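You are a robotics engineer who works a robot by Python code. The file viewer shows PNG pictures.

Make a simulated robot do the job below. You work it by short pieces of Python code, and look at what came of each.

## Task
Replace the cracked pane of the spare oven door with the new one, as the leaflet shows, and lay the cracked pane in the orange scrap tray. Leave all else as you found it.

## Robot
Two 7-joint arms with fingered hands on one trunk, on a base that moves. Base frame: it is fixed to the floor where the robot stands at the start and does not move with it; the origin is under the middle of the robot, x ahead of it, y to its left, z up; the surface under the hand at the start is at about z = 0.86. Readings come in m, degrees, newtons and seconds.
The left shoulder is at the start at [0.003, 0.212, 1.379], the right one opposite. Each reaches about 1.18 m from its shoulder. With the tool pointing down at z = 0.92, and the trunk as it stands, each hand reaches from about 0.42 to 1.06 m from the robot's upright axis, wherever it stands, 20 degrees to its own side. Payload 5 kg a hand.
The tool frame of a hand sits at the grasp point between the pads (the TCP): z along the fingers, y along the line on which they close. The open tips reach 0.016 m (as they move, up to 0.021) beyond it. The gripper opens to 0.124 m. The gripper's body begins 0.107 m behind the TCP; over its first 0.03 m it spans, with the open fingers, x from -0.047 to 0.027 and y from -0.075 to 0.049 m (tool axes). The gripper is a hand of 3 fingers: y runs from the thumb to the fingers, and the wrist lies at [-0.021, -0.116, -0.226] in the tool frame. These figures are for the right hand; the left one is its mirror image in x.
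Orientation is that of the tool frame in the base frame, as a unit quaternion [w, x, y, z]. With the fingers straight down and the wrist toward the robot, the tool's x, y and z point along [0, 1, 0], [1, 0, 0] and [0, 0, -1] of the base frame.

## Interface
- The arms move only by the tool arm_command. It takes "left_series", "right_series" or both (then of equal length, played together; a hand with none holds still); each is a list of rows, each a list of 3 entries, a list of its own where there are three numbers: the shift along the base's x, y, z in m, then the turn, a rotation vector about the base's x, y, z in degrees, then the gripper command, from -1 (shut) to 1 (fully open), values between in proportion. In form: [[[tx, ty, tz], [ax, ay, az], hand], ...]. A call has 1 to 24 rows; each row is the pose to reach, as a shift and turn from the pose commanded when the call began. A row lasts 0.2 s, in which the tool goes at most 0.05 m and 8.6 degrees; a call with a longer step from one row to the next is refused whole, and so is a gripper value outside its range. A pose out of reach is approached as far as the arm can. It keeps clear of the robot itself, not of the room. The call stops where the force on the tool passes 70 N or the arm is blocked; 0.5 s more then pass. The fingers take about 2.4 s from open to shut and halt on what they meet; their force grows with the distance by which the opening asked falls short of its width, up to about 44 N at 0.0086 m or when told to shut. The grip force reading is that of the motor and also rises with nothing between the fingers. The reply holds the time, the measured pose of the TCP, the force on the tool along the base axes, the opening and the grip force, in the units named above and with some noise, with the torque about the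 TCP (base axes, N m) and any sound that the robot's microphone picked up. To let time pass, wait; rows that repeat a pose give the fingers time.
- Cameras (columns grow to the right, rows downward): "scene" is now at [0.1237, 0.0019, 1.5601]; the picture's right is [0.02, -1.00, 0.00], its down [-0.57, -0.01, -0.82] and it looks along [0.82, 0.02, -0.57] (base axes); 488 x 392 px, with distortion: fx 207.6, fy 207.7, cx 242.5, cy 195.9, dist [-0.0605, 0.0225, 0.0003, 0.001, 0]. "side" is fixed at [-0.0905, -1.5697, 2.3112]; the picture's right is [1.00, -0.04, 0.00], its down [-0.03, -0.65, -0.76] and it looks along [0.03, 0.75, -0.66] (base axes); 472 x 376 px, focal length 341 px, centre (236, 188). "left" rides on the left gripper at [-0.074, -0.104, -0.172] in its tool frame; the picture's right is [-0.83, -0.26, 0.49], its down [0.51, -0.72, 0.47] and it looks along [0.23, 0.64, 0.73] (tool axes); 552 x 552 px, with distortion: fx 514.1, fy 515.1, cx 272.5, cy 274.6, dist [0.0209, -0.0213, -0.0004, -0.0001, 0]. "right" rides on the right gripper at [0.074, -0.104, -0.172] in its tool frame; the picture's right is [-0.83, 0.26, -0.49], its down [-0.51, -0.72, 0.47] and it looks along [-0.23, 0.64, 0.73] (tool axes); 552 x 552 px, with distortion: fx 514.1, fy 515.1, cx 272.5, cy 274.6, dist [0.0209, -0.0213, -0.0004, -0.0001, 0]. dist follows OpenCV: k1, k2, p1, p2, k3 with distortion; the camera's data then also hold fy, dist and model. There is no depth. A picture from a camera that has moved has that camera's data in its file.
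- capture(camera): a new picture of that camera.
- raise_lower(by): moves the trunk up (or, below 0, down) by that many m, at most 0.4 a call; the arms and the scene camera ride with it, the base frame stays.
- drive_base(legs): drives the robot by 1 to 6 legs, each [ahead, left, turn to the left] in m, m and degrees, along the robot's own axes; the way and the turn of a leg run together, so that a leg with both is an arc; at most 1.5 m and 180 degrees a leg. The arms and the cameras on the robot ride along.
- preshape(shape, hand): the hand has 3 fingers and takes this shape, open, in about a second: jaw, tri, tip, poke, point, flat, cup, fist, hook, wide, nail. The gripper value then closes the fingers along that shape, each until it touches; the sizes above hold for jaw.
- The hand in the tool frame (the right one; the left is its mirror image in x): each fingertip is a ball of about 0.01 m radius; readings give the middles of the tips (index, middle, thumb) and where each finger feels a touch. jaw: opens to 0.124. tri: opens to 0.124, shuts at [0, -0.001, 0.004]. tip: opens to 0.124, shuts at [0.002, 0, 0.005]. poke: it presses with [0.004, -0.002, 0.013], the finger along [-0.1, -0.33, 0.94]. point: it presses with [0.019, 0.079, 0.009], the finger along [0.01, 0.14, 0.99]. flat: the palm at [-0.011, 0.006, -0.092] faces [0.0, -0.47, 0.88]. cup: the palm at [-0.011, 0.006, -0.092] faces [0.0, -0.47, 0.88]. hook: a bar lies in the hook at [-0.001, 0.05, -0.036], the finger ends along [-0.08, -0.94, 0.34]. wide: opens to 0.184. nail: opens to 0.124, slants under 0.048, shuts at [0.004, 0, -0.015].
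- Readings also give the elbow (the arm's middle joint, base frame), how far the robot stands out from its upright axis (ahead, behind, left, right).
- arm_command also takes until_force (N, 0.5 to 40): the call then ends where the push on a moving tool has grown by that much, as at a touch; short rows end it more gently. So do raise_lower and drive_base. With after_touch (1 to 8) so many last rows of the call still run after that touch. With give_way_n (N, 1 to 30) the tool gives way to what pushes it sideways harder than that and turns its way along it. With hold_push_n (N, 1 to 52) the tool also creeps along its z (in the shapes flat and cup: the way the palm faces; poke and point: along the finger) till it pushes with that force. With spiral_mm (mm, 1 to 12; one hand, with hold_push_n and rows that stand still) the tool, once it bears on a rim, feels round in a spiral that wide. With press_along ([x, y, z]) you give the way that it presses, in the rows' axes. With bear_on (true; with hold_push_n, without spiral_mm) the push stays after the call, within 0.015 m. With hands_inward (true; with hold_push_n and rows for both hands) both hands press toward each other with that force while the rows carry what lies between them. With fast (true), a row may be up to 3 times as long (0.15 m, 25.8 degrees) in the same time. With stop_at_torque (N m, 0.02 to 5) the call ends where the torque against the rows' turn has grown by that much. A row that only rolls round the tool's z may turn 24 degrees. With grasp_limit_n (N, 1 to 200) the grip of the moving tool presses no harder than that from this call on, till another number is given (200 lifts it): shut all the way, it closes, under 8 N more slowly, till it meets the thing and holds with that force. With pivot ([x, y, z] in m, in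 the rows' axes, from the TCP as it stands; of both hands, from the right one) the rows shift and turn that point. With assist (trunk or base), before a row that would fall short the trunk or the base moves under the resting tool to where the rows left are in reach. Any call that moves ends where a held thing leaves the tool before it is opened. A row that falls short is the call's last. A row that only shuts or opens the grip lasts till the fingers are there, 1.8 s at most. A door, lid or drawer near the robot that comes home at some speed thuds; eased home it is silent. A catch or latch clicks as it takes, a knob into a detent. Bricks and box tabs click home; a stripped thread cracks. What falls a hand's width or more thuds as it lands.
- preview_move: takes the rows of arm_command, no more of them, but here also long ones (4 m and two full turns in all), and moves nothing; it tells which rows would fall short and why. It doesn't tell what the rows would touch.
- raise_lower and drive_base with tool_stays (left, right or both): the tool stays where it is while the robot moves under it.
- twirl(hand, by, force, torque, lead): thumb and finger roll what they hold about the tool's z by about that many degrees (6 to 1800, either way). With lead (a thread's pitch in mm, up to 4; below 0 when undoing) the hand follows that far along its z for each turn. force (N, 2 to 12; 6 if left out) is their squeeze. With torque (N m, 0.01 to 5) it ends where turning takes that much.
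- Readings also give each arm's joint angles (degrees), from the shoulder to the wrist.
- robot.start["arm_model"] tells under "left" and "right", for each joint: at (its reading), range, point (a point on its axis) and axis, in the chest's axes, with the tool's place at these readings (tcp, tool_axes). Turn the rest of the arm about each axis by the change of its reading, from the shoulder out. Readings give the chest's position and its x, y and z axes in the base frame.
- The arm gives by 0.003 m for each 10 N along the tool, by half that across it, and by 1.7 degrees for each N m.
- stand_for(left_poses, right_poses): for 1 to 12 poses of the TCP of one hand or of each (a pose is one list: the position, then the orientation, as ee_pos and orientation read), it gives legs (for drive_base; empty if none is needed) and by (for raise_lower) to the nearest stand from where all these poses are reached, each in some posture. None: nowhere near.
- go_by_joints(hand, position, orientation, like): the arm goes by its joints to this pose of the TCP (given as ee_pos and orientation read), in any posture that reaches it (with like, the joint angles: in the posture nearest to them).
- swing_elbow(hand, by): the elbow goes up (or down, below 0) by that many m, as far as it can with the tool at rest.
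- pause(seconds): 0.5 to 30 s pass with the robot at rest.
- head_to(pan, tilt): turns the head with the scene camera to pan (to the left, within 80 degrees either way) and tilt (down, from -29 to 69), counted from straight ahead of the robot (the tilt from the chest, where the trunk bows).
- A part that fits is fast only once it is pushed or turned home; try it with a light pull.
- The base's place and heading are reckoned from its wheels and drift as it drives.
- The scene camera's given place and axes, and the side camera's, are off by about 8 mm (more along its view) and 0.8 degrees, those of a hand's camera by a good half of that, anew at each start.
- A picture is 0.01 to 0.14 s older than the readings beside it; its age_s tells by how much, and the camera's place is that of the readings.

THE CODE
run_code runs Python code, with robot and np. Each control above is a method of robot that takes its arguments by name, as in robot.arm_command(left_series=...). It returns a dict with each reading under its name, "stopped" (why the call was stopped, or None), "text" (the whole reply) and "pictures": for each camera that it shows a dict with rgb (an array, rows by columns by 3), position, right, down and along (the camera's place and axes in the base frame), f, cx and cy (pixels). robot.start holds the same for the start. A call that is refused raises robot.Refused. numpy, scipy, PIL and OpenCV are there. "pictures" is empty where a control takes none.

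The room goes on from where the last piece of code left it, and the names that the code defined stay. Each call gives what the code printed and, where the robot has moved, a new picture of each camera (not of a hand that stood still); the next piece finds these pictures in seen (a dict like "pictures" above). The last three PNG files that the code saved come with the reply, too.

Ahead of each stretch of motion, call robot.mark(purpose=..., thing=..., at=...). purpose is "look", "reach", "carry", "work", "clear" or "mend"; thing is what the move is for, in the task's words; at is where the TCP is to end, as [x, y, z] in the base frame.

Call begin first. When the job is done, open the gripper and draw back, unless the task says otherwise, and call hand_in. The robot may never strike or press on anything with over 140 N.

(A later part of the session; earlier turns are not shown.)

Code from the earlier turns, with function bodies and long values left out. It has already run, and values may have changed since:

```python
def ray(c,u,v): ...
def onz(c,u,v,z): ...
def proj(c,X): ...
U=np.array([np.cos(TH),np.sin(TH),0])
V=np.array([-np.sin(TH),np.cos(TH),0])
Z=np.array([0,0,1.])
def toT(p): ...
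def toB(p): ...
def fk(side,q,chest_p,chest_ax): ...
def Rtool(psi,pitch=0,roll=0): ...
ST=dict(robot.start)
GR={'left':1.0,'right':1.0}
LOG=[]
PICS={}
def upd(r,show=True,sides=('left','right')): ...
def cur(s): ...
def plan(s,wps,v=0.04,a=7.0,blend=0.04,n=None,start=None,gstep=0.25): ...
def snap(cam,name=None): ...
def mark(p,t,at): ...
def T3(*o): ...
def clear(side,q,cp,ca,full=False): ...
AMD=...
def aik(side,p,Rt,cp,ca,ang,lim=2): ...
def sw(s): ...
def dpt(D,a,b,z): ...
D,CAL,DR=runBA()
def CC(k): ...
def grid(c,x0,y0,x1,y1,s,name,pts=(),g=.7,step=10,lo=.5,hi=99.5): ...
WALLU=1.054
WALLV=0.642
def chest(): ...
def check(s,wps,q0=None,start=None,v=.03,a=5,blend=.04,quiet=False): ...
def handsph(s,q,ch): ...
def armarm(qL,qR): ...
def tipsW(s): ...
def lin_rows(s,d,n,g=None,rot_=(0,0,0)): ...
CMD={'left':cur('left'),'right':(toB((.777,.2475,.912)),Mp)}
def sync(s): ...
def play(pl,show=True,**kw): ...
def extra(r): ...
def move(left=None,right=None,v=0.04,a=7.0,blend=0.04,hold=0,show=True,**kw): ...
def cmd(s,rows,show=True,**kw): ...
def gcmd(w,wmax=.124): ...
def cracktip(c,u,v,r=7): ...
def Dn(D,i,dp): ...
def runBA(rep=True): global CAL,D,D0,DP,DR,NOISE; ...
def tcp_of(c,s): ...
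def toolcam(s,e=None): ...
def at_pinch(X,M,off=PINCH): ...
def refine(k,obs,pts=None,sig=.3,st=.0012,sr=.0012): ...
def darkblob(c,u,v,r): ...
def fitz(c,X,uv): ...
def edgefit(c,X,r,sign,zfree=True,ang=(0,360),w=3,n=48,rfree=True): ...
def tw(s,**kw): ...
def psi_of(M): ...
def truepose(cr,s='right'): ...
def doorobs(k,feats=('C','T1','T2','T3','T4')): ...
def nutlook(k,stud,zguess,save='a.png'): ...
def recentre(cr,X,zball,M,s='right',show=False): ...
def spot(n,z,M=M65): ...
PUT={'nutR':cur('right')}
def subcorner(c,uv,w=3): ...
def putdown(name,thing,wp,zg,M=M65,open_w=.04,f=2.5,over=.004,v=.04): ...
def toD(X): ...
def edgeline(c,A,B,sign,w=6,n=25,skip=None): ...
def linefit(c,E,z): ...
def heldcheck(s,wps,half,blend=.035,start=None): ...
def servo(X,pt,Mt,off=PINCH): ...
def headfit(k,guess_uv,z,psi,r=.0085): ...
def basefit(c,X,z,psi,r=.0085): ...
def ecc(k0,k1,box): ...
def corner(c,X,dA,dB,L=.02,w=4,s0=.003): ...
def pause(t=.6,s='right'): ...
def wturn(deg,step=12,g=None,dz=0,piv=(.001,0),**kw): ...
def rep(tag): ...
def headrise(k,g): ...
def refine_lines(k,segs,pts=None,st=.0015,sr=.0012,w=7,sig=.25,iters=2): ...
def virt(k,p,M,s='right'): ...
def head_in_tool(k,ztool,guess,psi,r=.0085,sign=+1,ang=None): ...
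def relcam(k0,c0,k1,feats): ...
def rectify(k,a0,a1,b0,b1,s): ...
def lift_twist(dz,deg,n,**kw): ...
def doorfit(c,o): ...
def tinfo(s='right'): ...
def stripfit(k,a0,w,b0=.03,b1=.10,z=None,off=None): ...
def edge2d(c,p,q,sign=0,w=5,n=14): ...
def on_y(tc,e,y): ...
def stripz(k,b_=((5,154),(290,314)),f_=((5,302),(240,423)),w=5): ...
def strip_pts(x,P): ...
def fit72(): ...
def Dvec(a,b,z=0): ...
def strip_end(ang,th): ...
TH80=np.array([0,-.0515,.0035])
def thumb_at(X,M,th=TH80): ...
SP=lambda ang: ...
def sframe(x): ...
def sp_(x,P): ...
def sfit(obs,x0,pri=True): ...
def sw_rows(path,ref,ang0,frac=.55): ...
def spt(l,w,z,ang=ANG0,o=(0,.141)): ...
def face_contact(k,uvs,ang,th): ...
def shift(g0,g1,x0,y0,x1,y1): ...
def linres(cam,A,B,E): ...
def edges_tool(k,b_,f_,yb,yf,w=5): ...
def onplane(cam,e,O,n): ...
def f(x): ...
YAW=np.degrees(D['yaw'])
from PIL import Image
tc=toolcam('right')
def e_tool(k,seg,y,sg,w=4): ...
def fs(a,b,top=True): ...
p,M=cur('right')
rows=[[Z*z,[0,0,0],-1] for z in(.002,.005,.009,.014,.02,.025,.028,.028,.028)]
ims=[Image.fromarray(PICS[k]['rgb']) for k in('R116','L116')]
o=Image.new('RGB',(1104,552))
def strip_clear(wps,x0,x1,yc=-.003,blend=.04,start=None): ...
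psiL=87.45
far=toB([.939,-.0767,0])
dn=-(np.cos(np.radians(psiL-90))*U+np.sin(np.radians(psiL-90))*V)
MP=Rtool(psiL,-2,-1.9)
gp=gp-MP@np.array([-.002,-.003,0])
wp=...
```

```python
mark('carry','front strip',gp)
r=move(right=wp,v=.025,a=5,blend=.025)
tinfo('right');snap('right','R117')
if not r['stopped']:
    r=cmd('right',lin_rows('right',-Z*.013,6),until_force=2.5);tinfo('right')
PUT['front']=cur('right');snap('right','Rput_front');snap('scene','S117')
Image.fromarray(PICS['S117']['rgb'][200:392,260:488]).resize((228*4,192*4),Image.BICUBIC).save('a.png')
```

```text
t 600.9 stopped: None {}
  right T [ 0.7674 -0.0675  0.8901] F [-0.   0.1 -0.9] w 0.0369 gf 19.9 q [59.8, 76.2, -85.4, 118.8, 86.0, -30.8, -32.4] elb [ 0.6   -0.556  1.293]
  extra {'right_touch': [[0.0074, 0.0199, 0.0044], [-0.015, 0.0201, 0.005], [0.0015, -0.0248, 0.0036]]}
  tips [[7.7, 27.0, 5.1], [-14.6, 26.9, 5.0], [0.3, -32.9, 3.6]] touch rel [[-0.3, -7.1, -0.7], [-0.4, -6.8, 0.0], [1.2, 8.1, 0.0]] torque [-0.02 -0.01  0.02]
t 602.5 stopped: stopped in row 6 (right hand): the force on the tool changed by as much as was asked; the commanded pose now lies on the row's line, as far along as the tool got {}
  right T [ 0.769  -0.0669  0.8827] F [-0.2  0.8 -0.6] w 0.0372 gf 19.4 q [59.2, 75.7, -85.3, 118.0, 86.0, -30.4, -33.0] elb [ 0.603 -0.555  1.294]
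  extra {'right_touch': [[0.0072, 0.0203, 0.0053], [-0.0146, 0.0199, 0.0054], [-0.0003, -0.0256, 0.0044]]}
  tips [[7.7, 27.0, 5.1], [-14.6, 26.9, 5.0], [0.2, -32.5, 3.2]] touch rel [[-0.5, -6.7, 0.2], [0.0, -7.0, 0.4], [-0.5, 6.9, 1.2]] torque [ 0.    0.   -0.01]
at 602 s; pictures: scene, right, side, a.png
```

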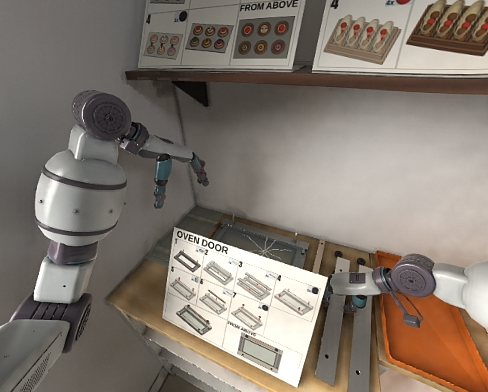

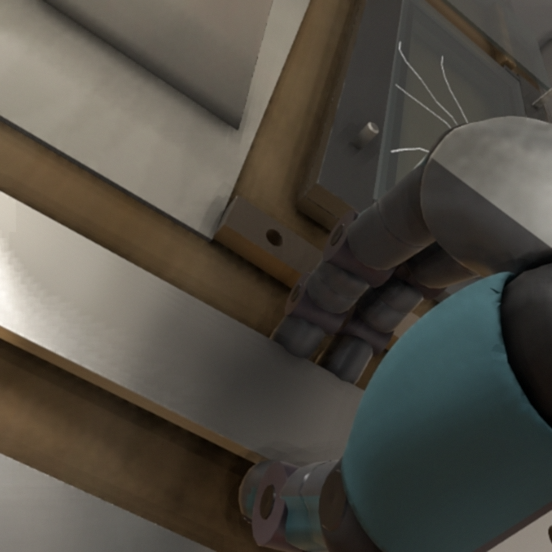

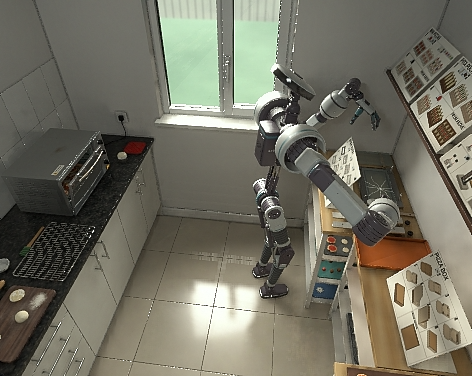

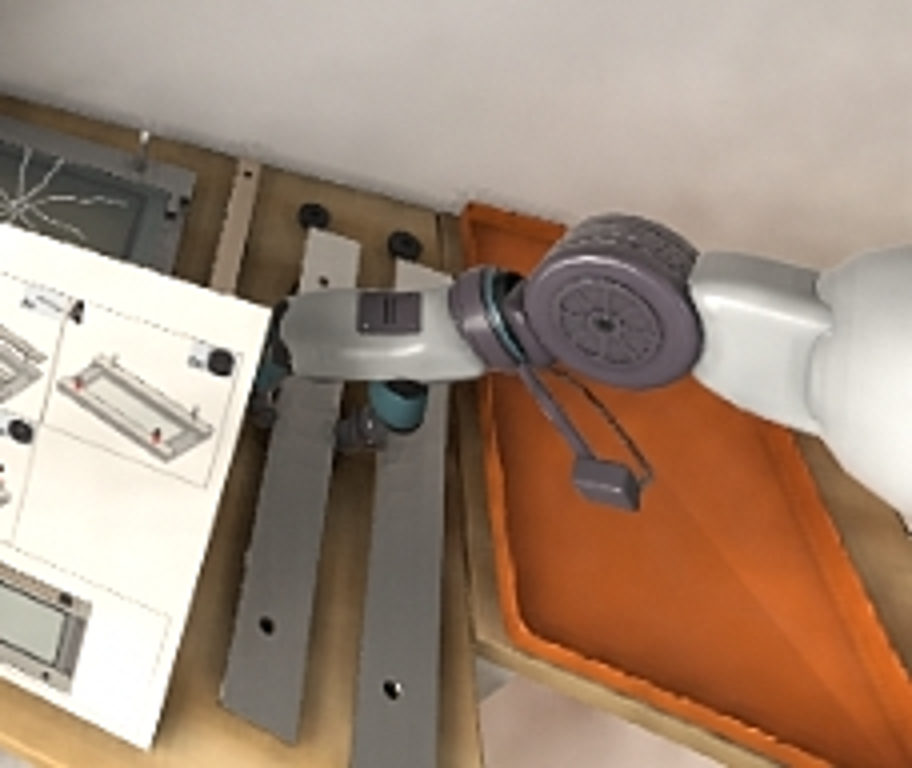

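```python
print(WALLU,WALLV,TH80)
ch=chest()
def opts(s,p,M,angs=range(15,150,15)):
    out=[]
    for a in angs:
        for q in aik(s,p,M,*ch,a):
            cl=clear(s,q,*ch,full=True);k=min(cl,key=lambda k:cl[k][0]);rg=AMD[s]['rg']
            out.append((a,k,cl[k],q.round().astype(int).tolist(),int(np.minimum(q-rg[:,0],rg[:,1]-q).min())))
    return out
pc=dpt(D,-.1012,0,.888)
for psi in(0,180):
    print('psi',psi)
    for o in opts('right',pc,Rtool(psi+YAW,0,6.5 if psi==0 else -6.5)): print('  ',o)
print('tray')
for o in opts('right',toB([.865,-.31,.87]),Rtool(90)): print('  ',o)
```

```text
1.054 0.642 [ 0.     -0.0515  0.0035]
psi 0
   (15, 'leaf', (-0.069, 'fore'), [27, 5, -28, 101, -11, -89, 51], 26)
   (30, 'leaf', (-0.039, 'fore'), [34, 14, -39, 101, -2, -90, 63], 24)
   (45, 'leaf', (-0.02, 'fore'), [42, 22, -52, 101, 7, -90, 75], 25)
   (60, 'leaf', (-0.008, 'fore'), [52, 27, -66, 101, 16, -87, 87], 27)
   (75, 'leaf', (0.002, 'fore'), [65, 30, -82, 101, 24, -83, 98], 31)
   (75, 'leaf', (0.002, 'fore'), [65, 30, -82, 101, -156, 83, -82], 7)
   (90, 'leaf', (0.014, 'fore'), [77, 30, -99, 101, 31, -78, 109], 37)
   (90, 'leaf', (0.014, 'fore'), [77, 30, -99, 101, -149, 78, -71], 15)
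   (105, 'leaf', (0.02, 'wrist'), [90, 27, -115, 101, 38, -71, 119], 32)
   (105, 'leaf', (0.02, 'wrist'), [90, 27, -115, 101, -142, 71, -61], 21)
   (120, 'leaf', (0.022, 'wrist'), [100, 21, -129, 101, 43, -63, 129], 17)
   (120, 'leaf', (0.022, 'wrist'), [100, 21, -129, 101, -137, 63, -51], 17)
   (135, 'shelf', (-0.008, 'upper'), [108, 13, -142, 101, 47, -55, 139], 5)
   (135, 'shelf', (-0.008, 'upper'), [108, 13, -142, 101, -133, 55, -41], 5)
psi 180
   (45, 'rear', (-0.016, 'wrist'), [59, 12, -48, 59, 77, -109, -121], 5)
   (45, 'rear', (-0.016, 'wrist'), [59, 12, -48, 59, -103, 109, 59], 5)
   (60, 'rear', (-0.016, 'wrist'), [65, 16, -62, 59, 90, -102, -120], 13)
   (60, 'rear', (-0.016, 'wrist'), [65, 16, -62, 59, -90, 102, 60], 13)
   (75, 'rear', (-0.016, 'wrist'), [72, 18, -78, 59, 103, -94, -121], 20)
   (75, 'rear', (-0.016, 'wrist'), [72, 18, -78, 59, -77, 94, 59], 20)
   (90, 'rear', (-0.015, 'wrist'), [79, 19, -93, 59, 116, -87, -123], 27)
   (90, 'rear', (-0.015, 'wrist'), [79, 19, -93, 59, -64, 87, 57], 27)
   (105, 'rear', (-0.014, 'wrist'), [87, 17, -109, 59, 130, -81, -127], 34)
   (105, 'rear', (-0.014, 'wrist'), [87, 17, -109, 59, -50, 81, 53], 34)
   (120, 'rear', (-0.012, 'wrist'), [93, 14, -124, 59, 144, -75, -133], 20)
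   (120, 'rear', (-0.012, 'wrist'), [93, 14, -124, 59, -36, 75, 47], 23)
   (135, 'rear', (-0.009, 'wrist'), [99, 10, -138, 59, 159, -72, -140], 5)
   (135, 'rear', (-0.009, 'wrist'), [99, 10, -138, 59, -22, 72, 40], 8)
tray
   (30, 'rear', (0.11, 'wrist'), [8, 32, 27, 94, 67, -105, -78], 10)
   (30, 'rear', (0.11, 'wrist'), [8, 32, 27, 94, -113, 105, 102], 10)
   (45, 'rear', (0.107, 'wrist'), [3, 41, 20, 94, 78, -94, -75], 20)
   (45, 'rear', (0.107, 'wrist'), [3, 41, 20, 94, -102, 94, 105], 20)
   (60, 'rear', (0.106, 'wrist'), [-1, 52, 12, 94, 87, -83, -73], 32)
   (60, 'rear', (0.106, 'wrist'), [-1, 52, 12, 94, -93, 83, 107], 32)
   (75, 'rear', (0.107, 'wrist'), [-4, 62, 4, 94, 97, -72, -74], 43)
   (75, 'rear', (0.107, 'wrist'), [-4, 62, 4, 94, -83, 72, 106], 43)
   (90, 'rear', (0.108, 'wrist'), [-3, 73, -8, 94, 108, -60, -77], 50)
   (90, 'rear', (0.108, 'wrist'), [-3, 73, -8, 94, -72, 60, 103], 50)
   (105, 'rear', (0.112, 'wrist'), [16, 82, -37, 94, 121, -50, -82], 42)
   (105, 'rear', (0.112, 'wrist'), [16, 82, -37, 94, -59, 50, 98], 50)
   (120, 'rear', (0.116, 'fore'), [107, 83, -139, 94, 138, -41, -93], 8)
   (120, 'rear', (0.116, 'fore'), [107, 83, -139, 94, -42, 41, 87], 8)
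   (135, 'rear', (0.105, 'wrist'), [-51, 107, 9, 94, 161, -36, -108], 3)
   (135, 'rear', (0.105, 'wrist'), [-51, 107, 9, 94, -19, 36, 72], 14)
at 602 s; pictures: none, as the robot has not moved
```

```python
seen_=set()
for L_ in LOG:
    for s in('left','right'):
        to=L_.get(s+'_touch')
        if not to: continue
        t=np.array(L_[s+'_fingertips'])
        for i in range(3):
            if to[i] is None: continue
            rel=(np.array(to[i])-t[i])*1000
            if rel[2]>7 and L_[s+'_shape'] in('jaw','tip'):
                key=(s,L_[s+'_shape'],i,round(L_[s+'_grip_width'],2))
                if key not in seen_: seen_.add(key);print(key,L_['clock'],(t[i]*1000).round(1),rel.round(1))
grid(PICS['S110'],350,230,488,392,7,'a.png')
grid(PICS['S117'],350,230,488,392,7,'b.png')
```

```text
('right', 'jaw', 0, 0.04) 29.2 [ 8.2 29.5  5. ] [ 4.8  1.4 11.7]
('right', 'jaw', 1, 0.04) 31.9 [-15.8  31.2   4.7] [-5.1 -3.1 10.9]
('right', 'tip', 0, 0.04) 42.0 [ 1.4 28.8  5.1] [ 3.1  3.2 12. ]
('right', 'tip', 0, 0.03) 247.7 [ 2.3 23.9  5.3] [ 3.   1.8 12.2]
('right', 'tip', 0, 0.01) 312.0 [4.2 9.1 3.3] [-3.6 -3.4  7.4]
('right', 'tip', 2, 0.01) 312.0 [-0.1 -5.9  1.5] [-1.  -0.2  8.1]
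('right', 'jaw', 2, 0.06) 404.3 [ -0.3 -43.2   4. ] [ 4.9 -4.9 12.4]
('right', 'jaw', 0, 0.03) 405.8 [ 9.6 21.9  3.7] [ 0.1 -0.1  9.1]
('right', 'jaw', 1, 0.03) 405.8 [-16.   26.    3.5] [-4.3 -3.7 10.4]
('right', 'jaw', 2, 0.03) 405.8 [  0.1 -23.1   1.8] [-2.1  1.1 10.9]
('right', 'tip', 2, 0.05) 470.7 [  0.  -35.1   3.9] [ 5.2 -5.  11.2]
('right', 'jaw', 2, 0.08) 511.6 [  0.2 -50.5   5.2] [0.7 1.4 7. ]
('right', 'jaw', 2, 0.05) 537.5 [  0.3 -38.4   3.7] [ 4.4 -4.1 12.3]
at 602 s; pictures: a.png, b.png
```

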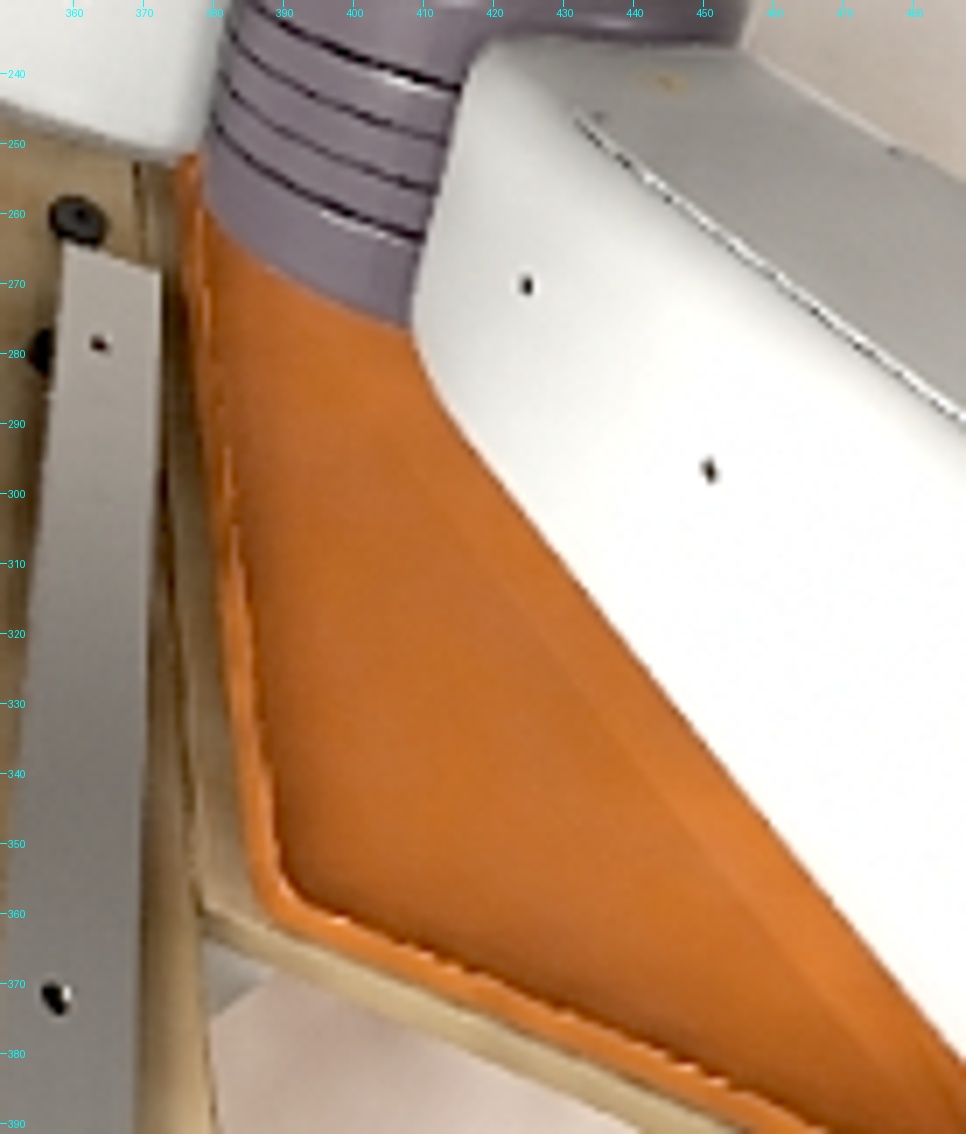

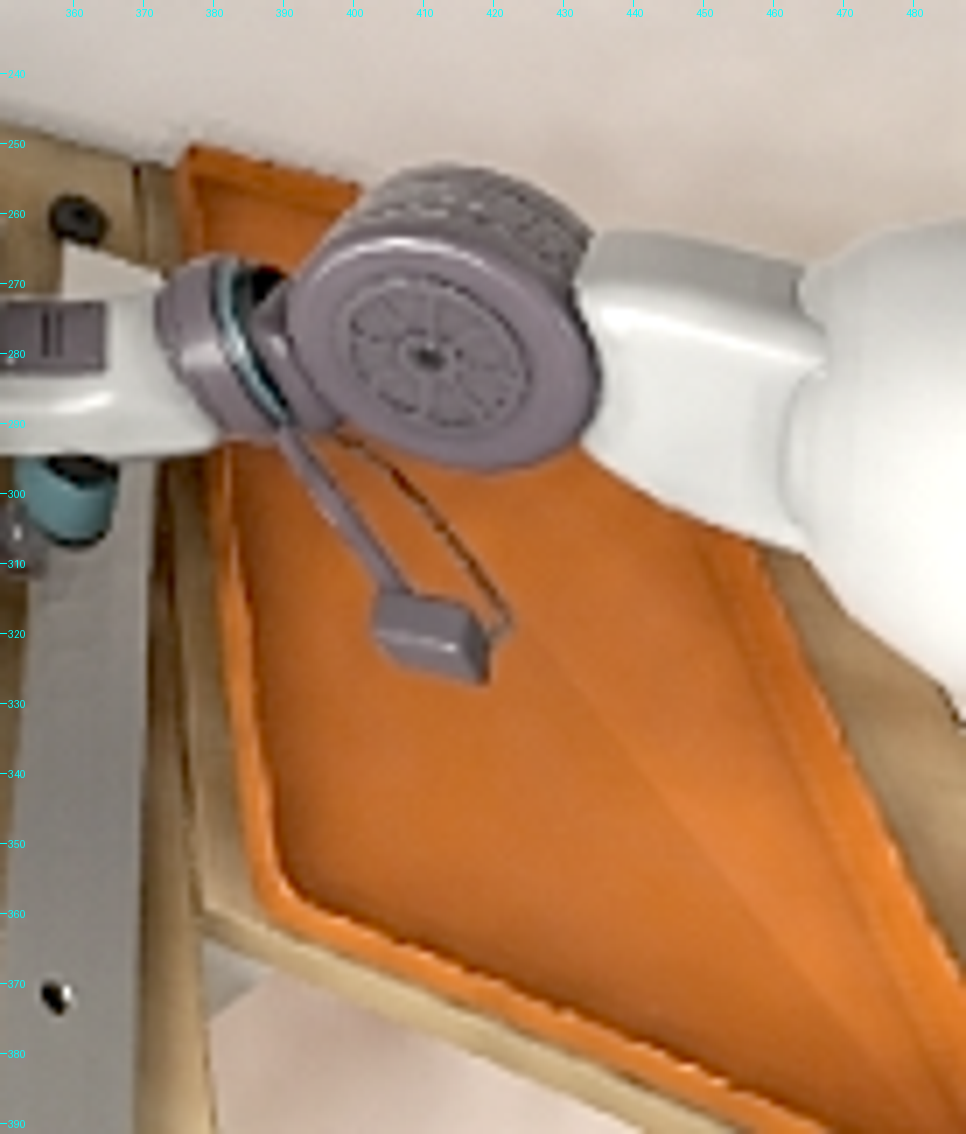

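```python
c=CC('S117')
for n,uv in dict(farL_out=(375.5,251),farL_in=(378,250.5),far_mid=(400,256),far_floor=(400,261),L_out=(381,315),L_in=(383.5,315),nearL_out=(387,361),nearL_in=(391,357),near_in=(440,378),near_out=(440,382),R_out1=(458,309),R_out2=(487,371),R_in1=(455,310),R_in2=(484,373),R_floor=(450,310),R_floor2=(481,376)).items():
    print(n,[toT(onz(c,*uv,z))[:2].round(3).tolist() for z in(.865,.88,.89)])
print('nutR',toT(onz(c,360.3,260.8,.872)).round(3))
endL=dpt(D,-.1012,.175+.009+.003,.8845)
for psi in(-90,-75,-60,-45):
  for pit,w in((-7.5,.10),):
    M=Rtool(psi,pit);p=thumb_at(endL,M,np.array([0,-.061,.003]));print('psi',psi,toT(p))
    for o in opts('left',p,M,range(15,130,15)):
        if o[3][5]<0: print('   ',o)
print(ST['left_joint angles'],sw('left'))
```

```text
farL_out [[1.105, -0.242], [1.088, -0.235], [1.077, -0.231]]
farL_in [[1.112, -0.252], [1.095, -0.246], [1.084, -0.241]]
far_mid [[1.113, -0.337], [1.097, -0.328], [1.086, -0.323]]
far_floor [[1.084, -0.332], [1.068, -0.324], [1.058, -0.318]]
L_out [[0.814, -0.232], [0.804, -0.226], [0.797, -0.221]]
L_in [[0.817, -0.24], [0.807, -0.233], [0.8, -0.229]]
nearL_out [[0.682, -0.232], [0.674, -0.226], [0.67, -0.222]]
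nearL_in [[0.696, -0.244], [0.689, -0.237], [0.684, -0.233]]
near_in [[0.695, -0.353], [0.688, -0.344], [0.683, -0.338]]
near_out [[0.685, -0.35], [0.678, -0.341], [0.673, -0.335]]
R_out1 [[0.933, -0.474], [0.92, -0.463], [0.912, -0.455]]
R_out2 [[0.764, -0.47], [0.755, -0.458], [0.749, -0.45]]
R_in1 [[0.925, -0.464], [0.913, -0.452], [0.904, -0.445]]
R_in2 [[0.755, -0.46], [0.746, -0.449], [0.74, -0.441]]
R_floor [[0.919, -0.449], [0.906, -0.437], [0.898, -0.43]]
R_floor2 [[0.744, -0.45], [0.735, -0.439], [0.73, -0.432]]
nutR [ 1.017 -0.175  0.872]
psi -90 [0.8812 0.3748 0.8954]
    (15, 'leaf', (-0.051, 'fore'), [52, 7, -13, 55, 59, -107, -94], 8)
    (30, 'leaf', (-0.026, 'fore'), [54, 13, -27, 55, 73, -100, -92], 14)
    (45, 'leaf', (-0.001, 'fore'), [58, 19, -42, 55, 87, -93, -90], 21)
    (60, 'leaf', (0.016, 'fore'), [63, 23, -57, 55, 100, -86, -91], 28)
    (75, 'leaf', (0.027, 'fore'), [70, 26, -73, 55, 113, -79, -93], 35)
    (90, 'leaf', (0.038, 'fore'), [77, 27, -90, 55, 127, -73, -96], 36)
    (105, 'left', (0.04, 'fore'), [85, 26, -107, 55, 142, -68, -102], 21)
    (120, 'left', (0.046, 'wrist'), [91, 23, -123, 55, 158, -64, -109], 5)
psi -75 [0.8967 0.3769 0.8954]
    (15, 'leaf', (-0.046, 'fore'), [49, 8, -12, 61, 59, -98, -82], 16)
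    (30, 'leaf', (-0.016, 'fore'), [51, 15, -26, 61, 73, -91, -79], 24)
    (45, 'leaf', (0.007, 'fore'), [55, 21, -40, 61, 85, -83, -77], 31)
    (60, 'leaf', (0.025, 'fore'), [61, 26, -56, 61, 98, -75, -78], 39)
    (75, 'left', (0.035, 'fore'), [69, 29, -72, 61, 112, -68, -80], 47)
    (90, 'left', (0.023, 'upper'), [77, 30, -90, 61, 126, -61, -84], 37)
    (105, 'left', (0.023, 'upper'), [85, 29, -107, 61, 142, -55, -90], 21)
    (120, 'left', (0.034, 'fore'), [93, 26, -123, 61, 160, -51, -99], 3)
psi -60 [0.9112 0.3829 0.8954]
    (15, 'leaf', (-0.04, 'fore'), [45, 9, -12, 66, 57, -89, -70], 25)
    (30, 'leaf', (-0.013, 'fore'), [48, 16, -25, 66, 69, -82, -66], 33)
    (45, 'leaf', (0.012, 'fore'), [52, 23, -39, 66, 81, -74, -64], 41)
    (60, 'leaf', (0.027, 'fore'), [59, 28, -55, 66, 93, -65, -63], 49)
    (75, 'left', (0.022, 'upper'), [67, 32, -72, 66, 106, -57, -65], 54)
    (90, 'left', (0.007, 'upper'), [76, 33, -89, 66, 121, -49, -69], 42)
    (105, 'left', (0.006, 'upper'), [85, 32, -107, 66, 139, -42, -77], 24)
    (120, 'left', (0.019, 'upper'), [94, 29, -124, 66, 160, -38, -88], 3)
psi -45 [0.9236 0.3924 0.8954]
    (15, 'leaf', (-0.044, 'fore'), [42, 9, -11, 72, 52, -81, -57], 32)
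    (30, 'leaf', (-0.013, 'fore'), [45, 17, -24, 72, 63, -74, -52], 40)
    (45, 'leaf', (0.008, 'fore'), [50, 25, -38, 72, 74, -65, -48], 47)
    (60, 'leaf', (0.025, 'fore'), [57, 30, -54, 72, 85, -56, -46], 53)
    (75, 'left', (0.011, 'upper'), [65, 34, -71, 72, 97, -47, -46], 57)
    (90, 'left', (-0.006, 'upper'), [76, 36, -89, 72, 111, -38, -49], 53)
    (105, 'left', (-0.007, 'upper'), [86, 35, -108, 72, 130, -30, -58], 34)
    (120, 'left', (0.007, 'upper'), [95, 31, -125, 72, 155, -25, -73], 8)
[48.5, 25.9, -10.0, 119.0, 56.3, -110.9, -0.6] 26.1
at 602 s; pictures: none, as the robot has not moved
```

```python
PA=-.1012
M0=Rtool(YAW,0,0)
p,M=cur('right');g=gcmd(.056)
hov=dpt(D,PA,0,.955)
wpR=[(p+Z*.045,M,g),(toB([.86,.02,.99]),Rtool(62),.3),(toB([.885,.17,.985]),Rtool(22),.8),(hov,M0,1)]
qR,_=check('right',wpR,blend=.04)
qR2,_=check('right',[(dpt(D,PA,0,.885),Rtool(YAW,0,6),1)],q0=qR,start=(hov,M0))
ML=Rtool(-78,-7.5);TH100=np.array([0,-.061,.003]);gL=gcmd(.10)
pL=thumb_at(endL,ML,TH100)
wpL=[(toB([.84,.41,1.15]),Rtool(-45,-3),.8),(pL+Z*.12+V*.01,Rtool(-72,-6),gL),(pL+Z*.02,ML,gL)]
qL,_=check('left',wpL)
print(armarm(qL,qR),armarm(qL,qR2),armarm(ST['left_joint angles'],qR))
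```

```text
check right {'leaf': (0.003, 'wrist'), 'rear': (0.11, 'palm'), 'left': (0.293, 'cam'), 'shelf': (0.167, 'fore')} margin [102.0, 51.0, 62.0, 23.0, 77.0, 20.0, 82.0] swivel 70 q [66.0, 28.0, -76.0, 102.0, 26.0, -95.0, 90.0]
check right {'leaf': (-0.004, 'fore'), 'rear': (0.117, 'palm'), 'left': (0.294, 'cam'), 'shelf': (0.217, 'wrist')} margin [105.0, 51.0, 70.0, 42.0, 138.0, 20.0, 78.0] swivel 70 q [60.0, 29.0, -77.0, 100.0, 21.0, -85.0, 94.0]
check left {'leaf': (-0.017, 'fore'), 'rear': (0.117, 'fore'), 'left': (0.036, 'wrist'), 'shelf': (0.069, 'wrist')} margin [115.0, 37.0, 123.0, 27.0, 92.0, 6.0, 92.0] swivel 28 q [52.0, 14.0, -24.0, 62.0, 72.0, -95.0, -80.0]
(0.024, 'finger', 'finger') (0.024, 'finger', 'finger') (0.065, 'finger', 'cam')
at 602 s; pictures: none, as the robot has not moved
```

```python
def qat(s,p,M,a,ref):
    qs=aik(s,p,M,*chest(),a);return min(qs,key=lambda q:np.abs(q-np.array(ref)).sum()) if qs else None
def elb(s,q): return fk(s,q,*chest())[2][3]
def jpath(s,q0,q1,n=20):
    Q=[np.array(q0)+(np.array(q1)-q0)*t for t in np.linspace(0,1,n)];cl=[clear(s,q,*chest(),full=True) for q in Q]
    print('jpath',{k:min(c[k] for c in cl) for k in cl[0]});print(np.array([toT(fk(s,q,*chest())[0]) for q in Q[::3]]).round(3).tolist())
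q1,st1=check('right',wpR[:2],blend=.04)
for a in(100,110,120,130):
    q=qat('right',*st1,a,q1)
    if q is None: continue
    print(a,'elbow dz',(elb('right',q)-elb('right',q1))[2].round(3),clear('right',q,*chest(),full=True))
    qq,_=check('right',wpR[2:],q0=q,start=st1);check('right',[(dpt(D,PA,0,.885),Rtool(YAW,0,6),1)],q0=qq,start=(hov,M0))
print('left')
q0=np.array(ST['left_joint angles']);
for a in(45,55,65,75):
    q=qat('left',*CMD['left'],a,q0)
    if q is None: continue
    print(a,'elbow dz',(elb('left',q)-elb('left',q0))[2].round(3),clear('left',q,*chest(),full=True));check('left',wpL,q0=q)
ql,stl=check('left',wpL[:1])
for a in(45,55,65,75,85):
    q=qat('left',*stl,a,ql)
    if q is None: continue
    print(a,'elbow dz',(elb('left',q)-elb('left',ql))[2].round(3),clear('left',q,*chest(),full=True));check('left',wpL[1:],q0=q,start=stl)
```

```text
check right {'leaf': (0.055, 'cam'), 'rear': (0.142, 'wrist'), 'left': (0.569, 'palm'), 'shelf': (0.163, 'fore')} margin [101.0, 70.0, 62.0, 23.0, 77.0, 69.0, 140.0] swivel 89 q [69.0, 67.0, -78.0, 118.0, 65.0, -46.0, 15.0]
100 elbow dz 0.067 {'leaf': (0.055, 'cam'), 'rear': (0.141, 'wrist'), 'left': (0.569, 'palm'), 'shelf': (0.123, 'fore')}
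check right {'leaf': (0.004, 'wrist'), 'rear': (0.11, 'palm'), 'left': (0.293, 'cam'), 'shelf': (0.115, 'upper')} margin [79.0, 52.0, 42.0, 26.0, 102.0, 27.0, 70.0] swivel 88 q [81.0, 29.0, -95.0, 102.0, 37.0, -88.0, 102.0]
check right {'leaf': (0.0, 'wrist'), 'rear': (0.117, 'palm'), 'left': (0.294, 'cam'), 'shelf': (0.156, 'upper')} margin [89.0, 52.0, 51.0, 42.0, 127.0, 28.0, 65.0] swivel 87 q [75.0, 30.0, -96.0, 100.0, 30.0, -79.0, 107.0]
110 elbow dz 0.127 {'leaf': (0.055, 'cam'), 'rear': (0.141, 'wrist'), 'left': (0.569, 'palm'), 'shelf': (0.085, 'upper')}
check right {'leaf': (0.005, 'wrist'), 'rear': (0.11, 'palm'), 'left': (0.293, 'cam'), 'shelf': (0.055, 'upper')} margin [63.0, 50.0, 22.0, 26.0, 103.0, 33.0, 63.0] swivel 100 q [91.0, 27.0, -107.0, 102.0, 44.0, -82.0, 109.0]
check right {'leaf': (0.001, 'wrist'), 'rear': (0.117, 'palm'), 'left': (0.294, 'cam'), 'shelf': (0.088, 'upper')} margin [79.0, 50.0, 38.0, 42.0, 121.0, 34.0, 57.0] swivel 99 q [85.0, 28.0, -109.0, 100.0, 35.0, -74.0, 115.0]
120 elbow dz 0.183 {'leaf': (0.055, 'cam'), 'rear': (0.142, 'wrist'), 'left': (0.569, 'palm'), 'shelf': (0.056, 'fore')}
check right {'leaf': (0.006, 'wrist'), 'rear': (0.11, 'palm'), 'left': (0.293, 'cam'), 'shelf': (0.022, 'upper')} margin [52.0, 48.0, 8.0, 26.0, 107.0, 37.0, 59.0] swivel 107 q [96.0, 25.0, -114.0, 102.0, 47.0, -78.0, 113.0]
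check right {'leaf': (0.002, 'wrist'), 'rear': (0.117, 'palm'), 'left': (0.294, 'cam'), 'shelf': (0.052, 'upper')} margin [74.0, 48.0, 31.0, 42.0, 117.0, 38.0, 52.0] swivel 106 q [90.0, 26.0, -116.0, 100.0, 38.0, -71.0, 120.0]
130 elbow dz 0.234 {'leaf': (0.055, 'cam'), 'rear': (0.143, 'palm'), 'left': (0.569, 'palm'), 'shelf': (0.029, 'fore')}
check right {'leaf': (0.043, 'cam'), 'rear': (0.031, 'palm'), 'left': (0.386, 'cam'), 'shelf': (-0.01, 'upper')} margin [0.0, 0.0, 94.0, 26.0, 112.0, 45.0, 49.0] swivel 119 q [-66.0, 147.0, 53.0, 106.0, 52.0, -70.0, 123.0]
check right {'leaf': (0.101, 'wrist'), 'rear': (0.014, 'palm'), 'left': (0.387, 'cam'), 'shelf': (-0.01, 'upper')} margin [0.0, 0.0, 95.0, 38.0, 112.0, 46.0, 37.0] swivel 124 q [-66.0, 147.0, 46.0, 105.0, 43.0, -62.0, 135.0]
left
45 elbow dz 0.067 {'leaf': (0.153, 'palm'), 'rear': (0.267, 'palm'), 'left': (-0.019, 'upper'), 'shelf': (0.139, 'wrist')}
check left {'leaf': (0.003, 'fore'), 'rear': (0.117, 'palm'), 'left': (-0.017, 'upper'), 'shelf': (0.07, 'wrist')} margin [112.0, 43.0, 110.0, 27.0, 81.0, 20.0, 94.0] swivel 41 q [55.0, 20.0, -37.0, 62.0, 83.0, -88.0, -78.0]
55 elbow dz 0.117 {'leaf': (0.153, 'palm'), 'rear': (0.267, 'palm'), 'left': (-0.053, 'upper'), 'shelf': (0.137, 'wrist')}
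check left {'leaf': (0.013, 'fore'), 'rear': (0.117, 'palm'), 'left': (-0.051, 'upper'), 'shelf': (0.069, 'wrist')} margin [109.0, 45.0, 103.0, 27.0, 75.0, 28.0, 94.0] swivel 49 q [58.0, 22.0, -44.0, 62.0, 89.0, -84.0, -78.0]
65 elbow dz 0.173 {'leaf': (0.153, 'palm'), 'rear': (0.267, 'palm'), 'left': (-0.079, 'upper'), 'shelf': (0.136, 'wrist')}
check left {'leaf': (0.024, 'fore'), 'rear': (0.117, 'palm'), 'left': (-0.077, 'upper'), 'shelf': (0.068, 'wrist')} margin [103.0, 48.0, 94.0, 27.0, 68.0, 35.0, 94.0] swivel 57 q [61.0, 25.0, -53.0, 62.0, 96.0, -80.0, -78.0]
75 elbow dz 0.234 {'leaf': (0.153, 'palm'), 'rear': (0.267, 'palm'), 'left': (-0.095, 'upper'), 'shelf': (0.135, 'wrist')}
check left {'leaf': (0.033, 'fore'), 'rear': (0.117, 'fore'), 'left': (-0.094, 'upper'), 'shelf': (0.068, 'wrist')} margin [91.0, 51.0, 83.0, 27.0, 59.0, 41.0, 93.0] swivel 68 q [66.0, 28.0, -64.0, 62.0, 105.0, -74.0, -79.0]
check left {'leaf': (0.08, 'fore'), 'rear': (0.16, 'palm'), 'left': (0.041, 'wrist'), 'shelf': (0.063, 'wrist')} margin [115.0, 44.0, 131.0, 27.0, 100.0, 6.0, 140.0] swivel 26 q [52.0, 21.0, -16.0, 95.0, 64.0, -100.0, -32.0]
45 elbow dz 0.06 {'leaf': (0.125, 'fore'), 'rear': (0.161, 'palm'), 'left': (0.011, 'upper'), 'shelf': (0.064, 'fore')}
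check left {'leaf': (0.007, 'fore'), 'rear': (0.117, 'palm'), 'left': (0.015, 'upper'), 'shelf': (0.069, 'wrist')} margin [111.0, 44.0, 108.0, 51.0, 79.0, 26.0, 94.0] swivel 44 q [56.0, 21.0, -39.0, 62.0, 85.0, -87.0, -78.0]
55 elbow dz 0.102 {'leaf': (0.145, 'fore'), 'rear': (0.161, 'palm'), 'left': (-0.021, 'upper'), 'shelf': (0.064, 'fore')}
check left {'leaf': (0.018, 'fore'), 'rear': (0.117, 'palm'), 'left': (-0.016, 'upper'), 'shelf': (0.07, 'wrist')} margin [107.0, 47.0, 99.0, 51.0, 72.0, 32.0, 94.0] swivel 52 q [59.0, 24.0, -48.0, 62.0, 92.0, -82.0, -78.0]
65 elbow dz 0.149 {'leaf': (0.157, 'cam'), 'rear': (0.161, 'palm'), 'left': (-0.045, 'upper'), 'shelf': (0.064, 'fore')}
check left {'leaf': (0.028, 'fore'), 'rear': (0.117, 'fore'), 'left': (-0.041, 'upper'), 'shelf': (0.07, 'fore')} margin [100.0, 49.0, 90.0, 51.0, 64.0, 37.0, 93.0] swivel 61 q [63.0, 26.0, -57.0, 62.0, 100.0, -77.0, -79.0]
75 elbow dz 0.201 {'leaf': (0.157, 'cam'), 'rear': (0.161, 'palm'), 'left': (-0.062, 'upper'), 'shelf': (0.064, 'fore')}
check left {'leaf': (0.036, 'fore'), 'rear': (0.117, 'fore'), 'left': (-0.058, 'upper'), 'shelf': (0.07, 'wrist')} margin [91.0, 52.0, 79.0, 51.0, 55.0, 42.0, 92.0] swivel 71 q [68.0, 29.0, -68.0, 62.0, 109.0, -73.0, -80.0]
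85 elbow dz 0.254 {'leaf': (0.157, 'cam'), 'rear': (0.161, 'palm'), 'left': (-0.071, 'upper'), 'shelf': (0.064, 'fore')}
check left {'leaf': (0.044, 'fore'), 'rear': (0.117, 'fore'), 'left': (-0.068, 'upper'), 'shelf': (0.069, 'wrist')} margin [81.0, 53.0, 65.0, 51.0, 46.0, 47.0, 90.0] swivel 81 q [73.0, 30.0, -79.0, 62.0, 118.0, -68.0, -82.0]
at 602 s; pictures: none, as the robot has not moved
```

```python
p,M=cur('right');g=gcmd(.056)
mark('clear','front strip',p+Z*.045)
cmd('right',[[[0,0,0],[0,0,0],g]]*2,show=False);snap('right','Rrel_front')
hov=dpt(D,PA,0,.965)
mark('reach','cracked pane',hov)
r=move(right=[(p+Z*.045,M,g),(toB([.86,.02,.99]),Rtool(62),.3)],v=.04,blend=.03)
snap('scene','S118');snap('right','R118')
r=robot.swing_elbow(hand='right',by=.085);upd(r,True,('right',));print('swivel',sw('right'))
wp=[(toB([.895,.17,.985]),Rtool(22),.8),(hov+U*.006,M0,1)]
check('right',wp)
r=move(right=wp,v=.04,blend=.04)
r=robot.preshape(shape='wide',hand='right');upd(r,True,('right',));GR['right']=1.0;tinfo('right');print('swivel',sw('right'))
snap('right','R119');snap('left','L119');snap('scene','S119')
```

```text
t 607.0 stopped: None {}
  right T [0.8595 0.0212 0.9889] F [-0.8 -0.3  0. ] w 0.0787 gf 0.0 q [68.2, 66.5, -77.9, 117.4, 64.9, -46.6, 14.4] elb [ 0.662 -0.499  1.28 ]
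t 609.0 stopped: None {}
  right T [0.8607 0.0219 0.9899] F [ 0.  -0.6 -0.2] w 0.0787 gf 0.1 q [96.1, 65.4, -111.5, 117.3, 65.4, -35.3, 22.3] elb [ 0.686 -0.483  1.366]
swivel 102.7
check right {'leaf': (0.013, 'wrist'), 'rear': (0.102, 'palm'), 'left': (0.293, 'cam'), 'shelf': (0.096, 'upper')} margin [74.0, 52.0, 36.0, 27.0, 102.0, 29.0, 68.0] swivel 92 q [85.0, 29.0, -99.0, 102.0, 40.0, -86.0, 104.0]
t 611.7 stopped: None {}
  right T [0.8847 0.248  0.9689] F [-0.6  0.4 -0.4] w 0.1166 gf 0.1 q [84.9, 28.8, -98.3, 102.0, 39.9, -86.0, 103.4] elb [ 0.79  -0.202  1.288]
t 612.6 stopped: None {}
  right T [0.8857 0.2469 0.9675] F [-0.4  0.1 -0.9] w 0.1828 gf 0.1 q [84.9, 28.8, -98.3, 102.1, 39.9, -86.0, 103.4] elb [ 0.79  -0.202  1.288]
  tips [[8.4, 100.0, -19.3], [-16.3, 99.6, -16.6], [-1.3, -103.2, -18.2]] touch rel None torque [-0.04 -0.03  0.02]
swivel 91.5
at 613 s; pictures: scene, right, side
```

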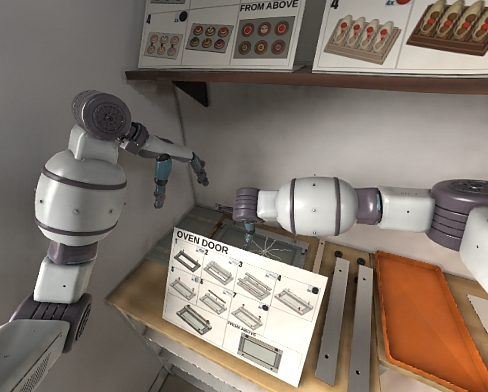

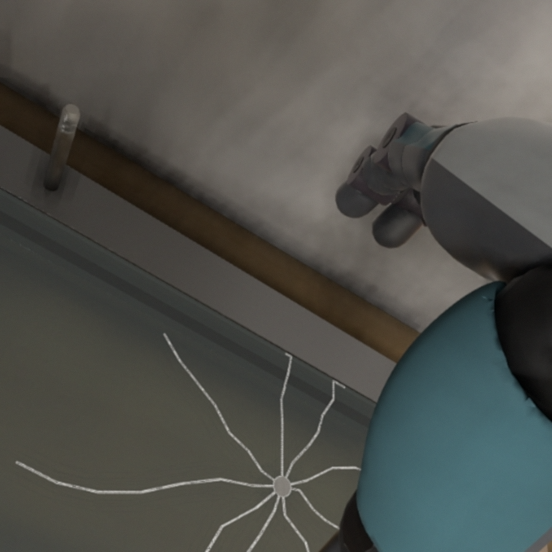

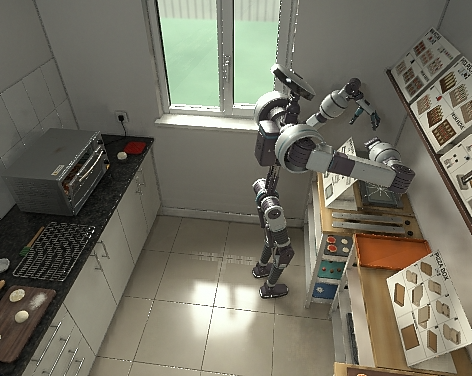

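```python
Image.fromarray(PICS['L119']['rgb']).resize((1104,1104),Image.BICUBIC).save('a.png')
grid(PICS['R119'],300,90,480,270,6,'b.png')
grid(PICS['S119'],180,160,340,300,7,'c.png')
```

```text
at 613 s; pictures: a.png, b.png, c.png
```

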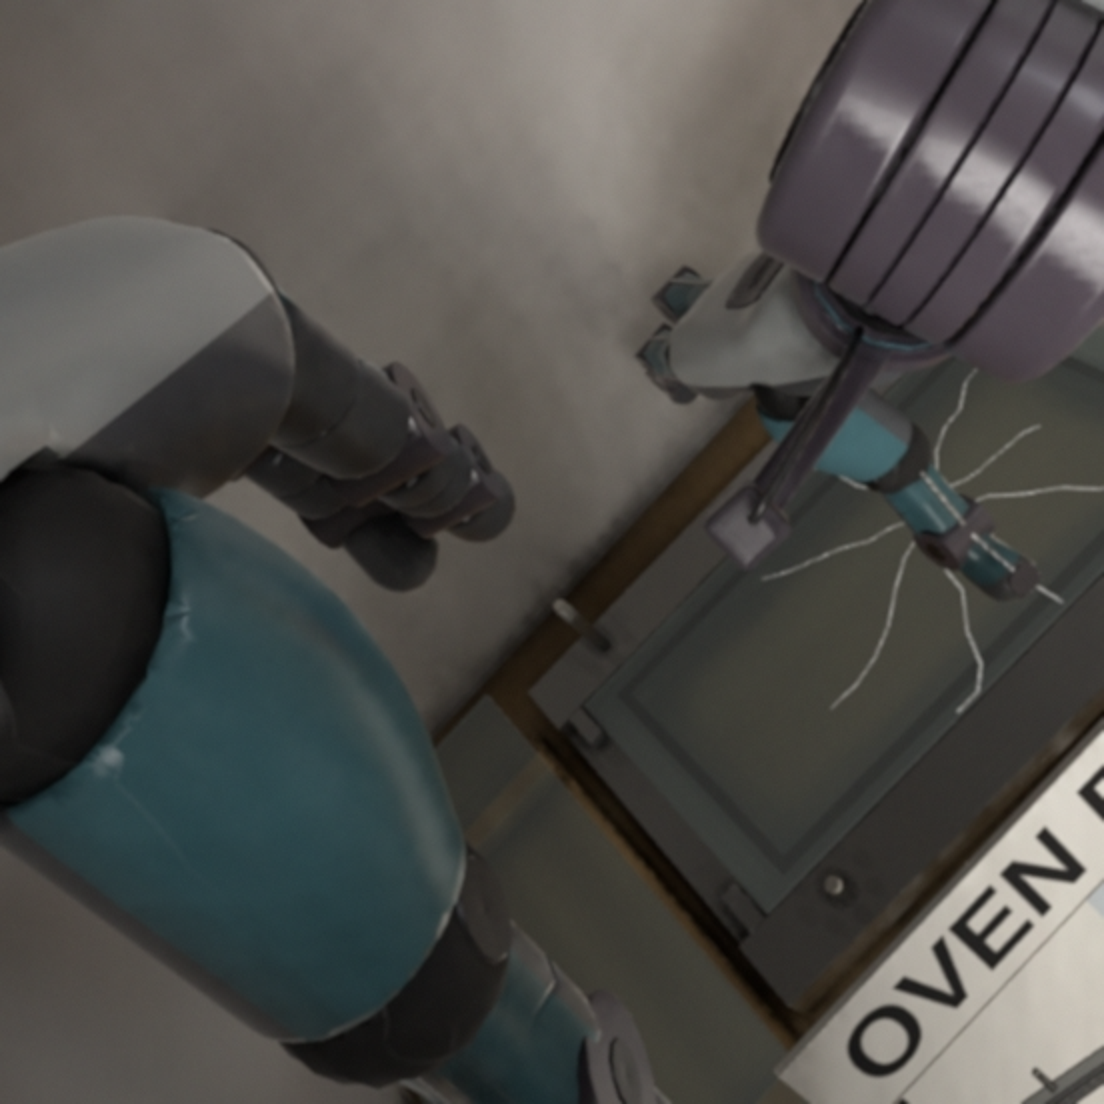

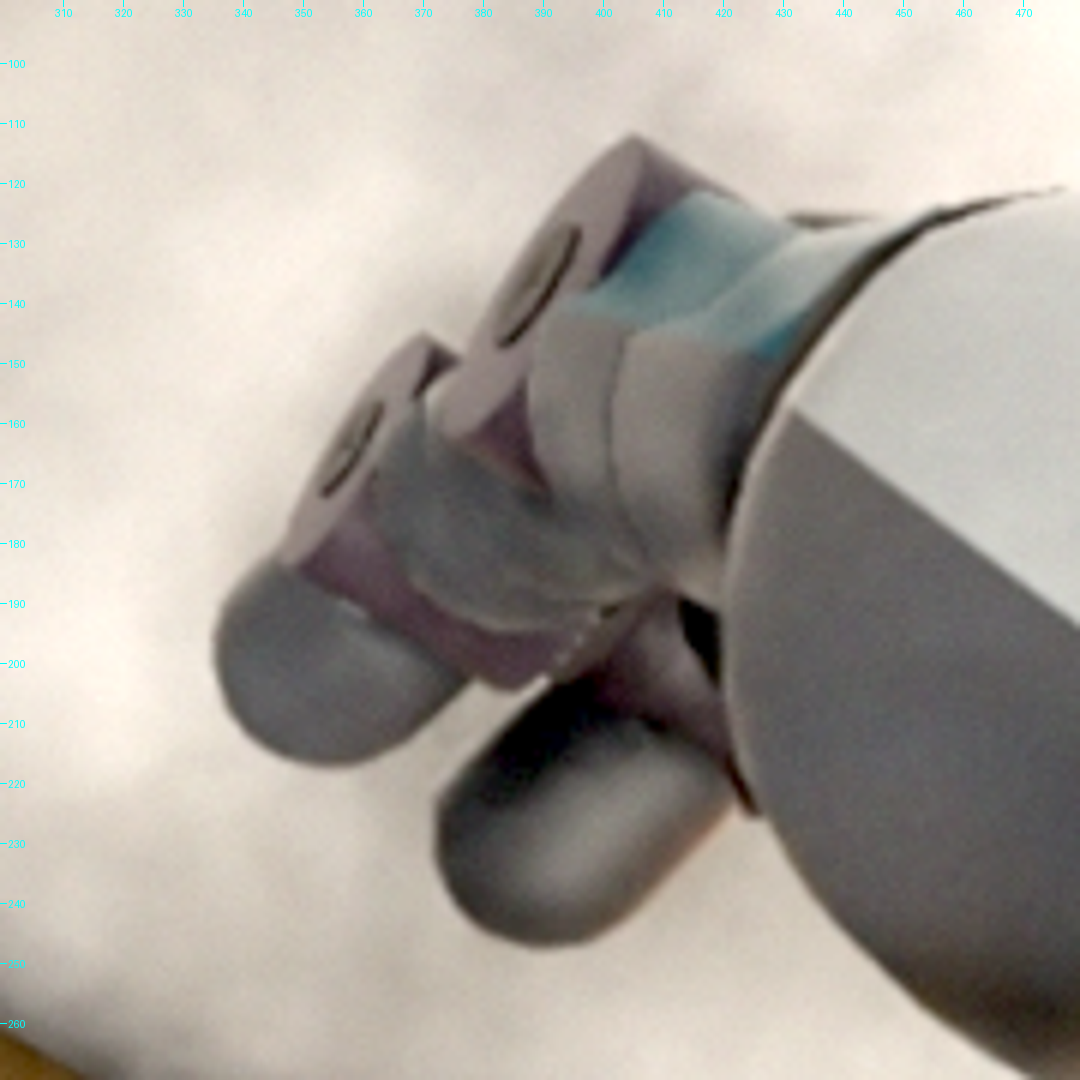

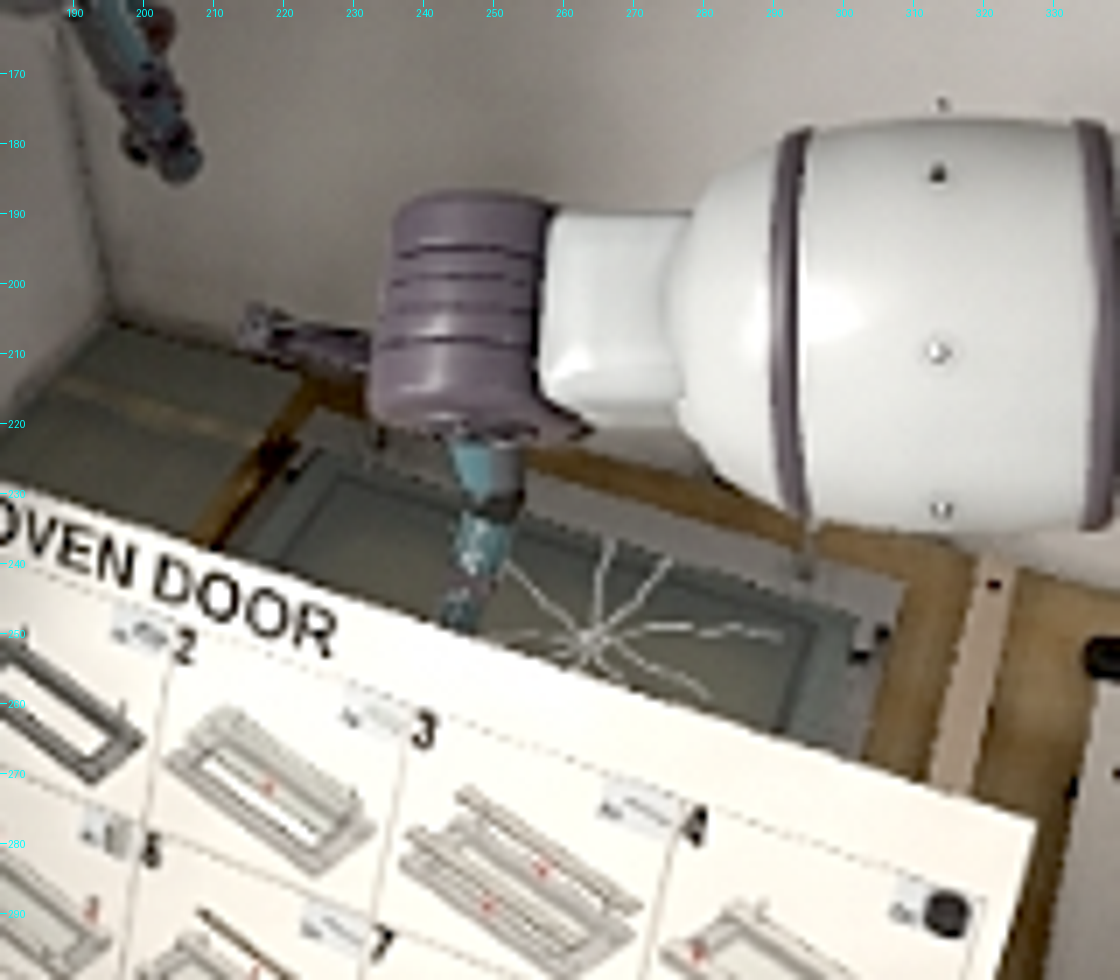

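```python
def on_x(c,uv,x):
    o,r=ray(c,*uv);return o+r*(x-o[0])/r[0]
for n,uv,x in(('tip',(354,198),.0084),('DIP',(358.5,164.5),.0084+.0105),('PIP',(389.5,137.5),.0084+.012)):
    print(n,(on_x(tc,uv,x)*1000).round(1))
print('proj tip',proj(tc,np.array(ST['right_fingertips'])).round(1))
c=CC('L119');p,M=cur('right')
for n,uv in(('tip',(502,287)),('IP',(478,267)),('MCP',(448,231))):
    o,r=ray(c,*uv);o=M.T@(o-p);r=M.T@r;print(n,((o+r*(-.001-o[0])/r[0])*1000).round(1))
print(proj(c,np.array(tipsW('right'))).round(1))
grid(PICS['L119'],400,170,552,322,7,'a.png',pts=[tuple(x) for x in proj(c,np.array(tipsW('right')))])
```

```text
tip [  8.4 100.  -18.8]
DIP [ 18.9  98.2 -36.7]
PIP [ 20.4  88.4 -61.4]
proj tip [[354.6 197.5]
 [391.6 228.1]
 [243.1 779.9]]
tip [  -1.  -101.5  -13.7]
IP [ -1.  -79.6 -25.2]
MCP [ -1.  -59.  -64.4]
[[341.  192.7]
 [358.  177.9]
 [503.1 285.4]]
at 613 s; pictures: a.png
```

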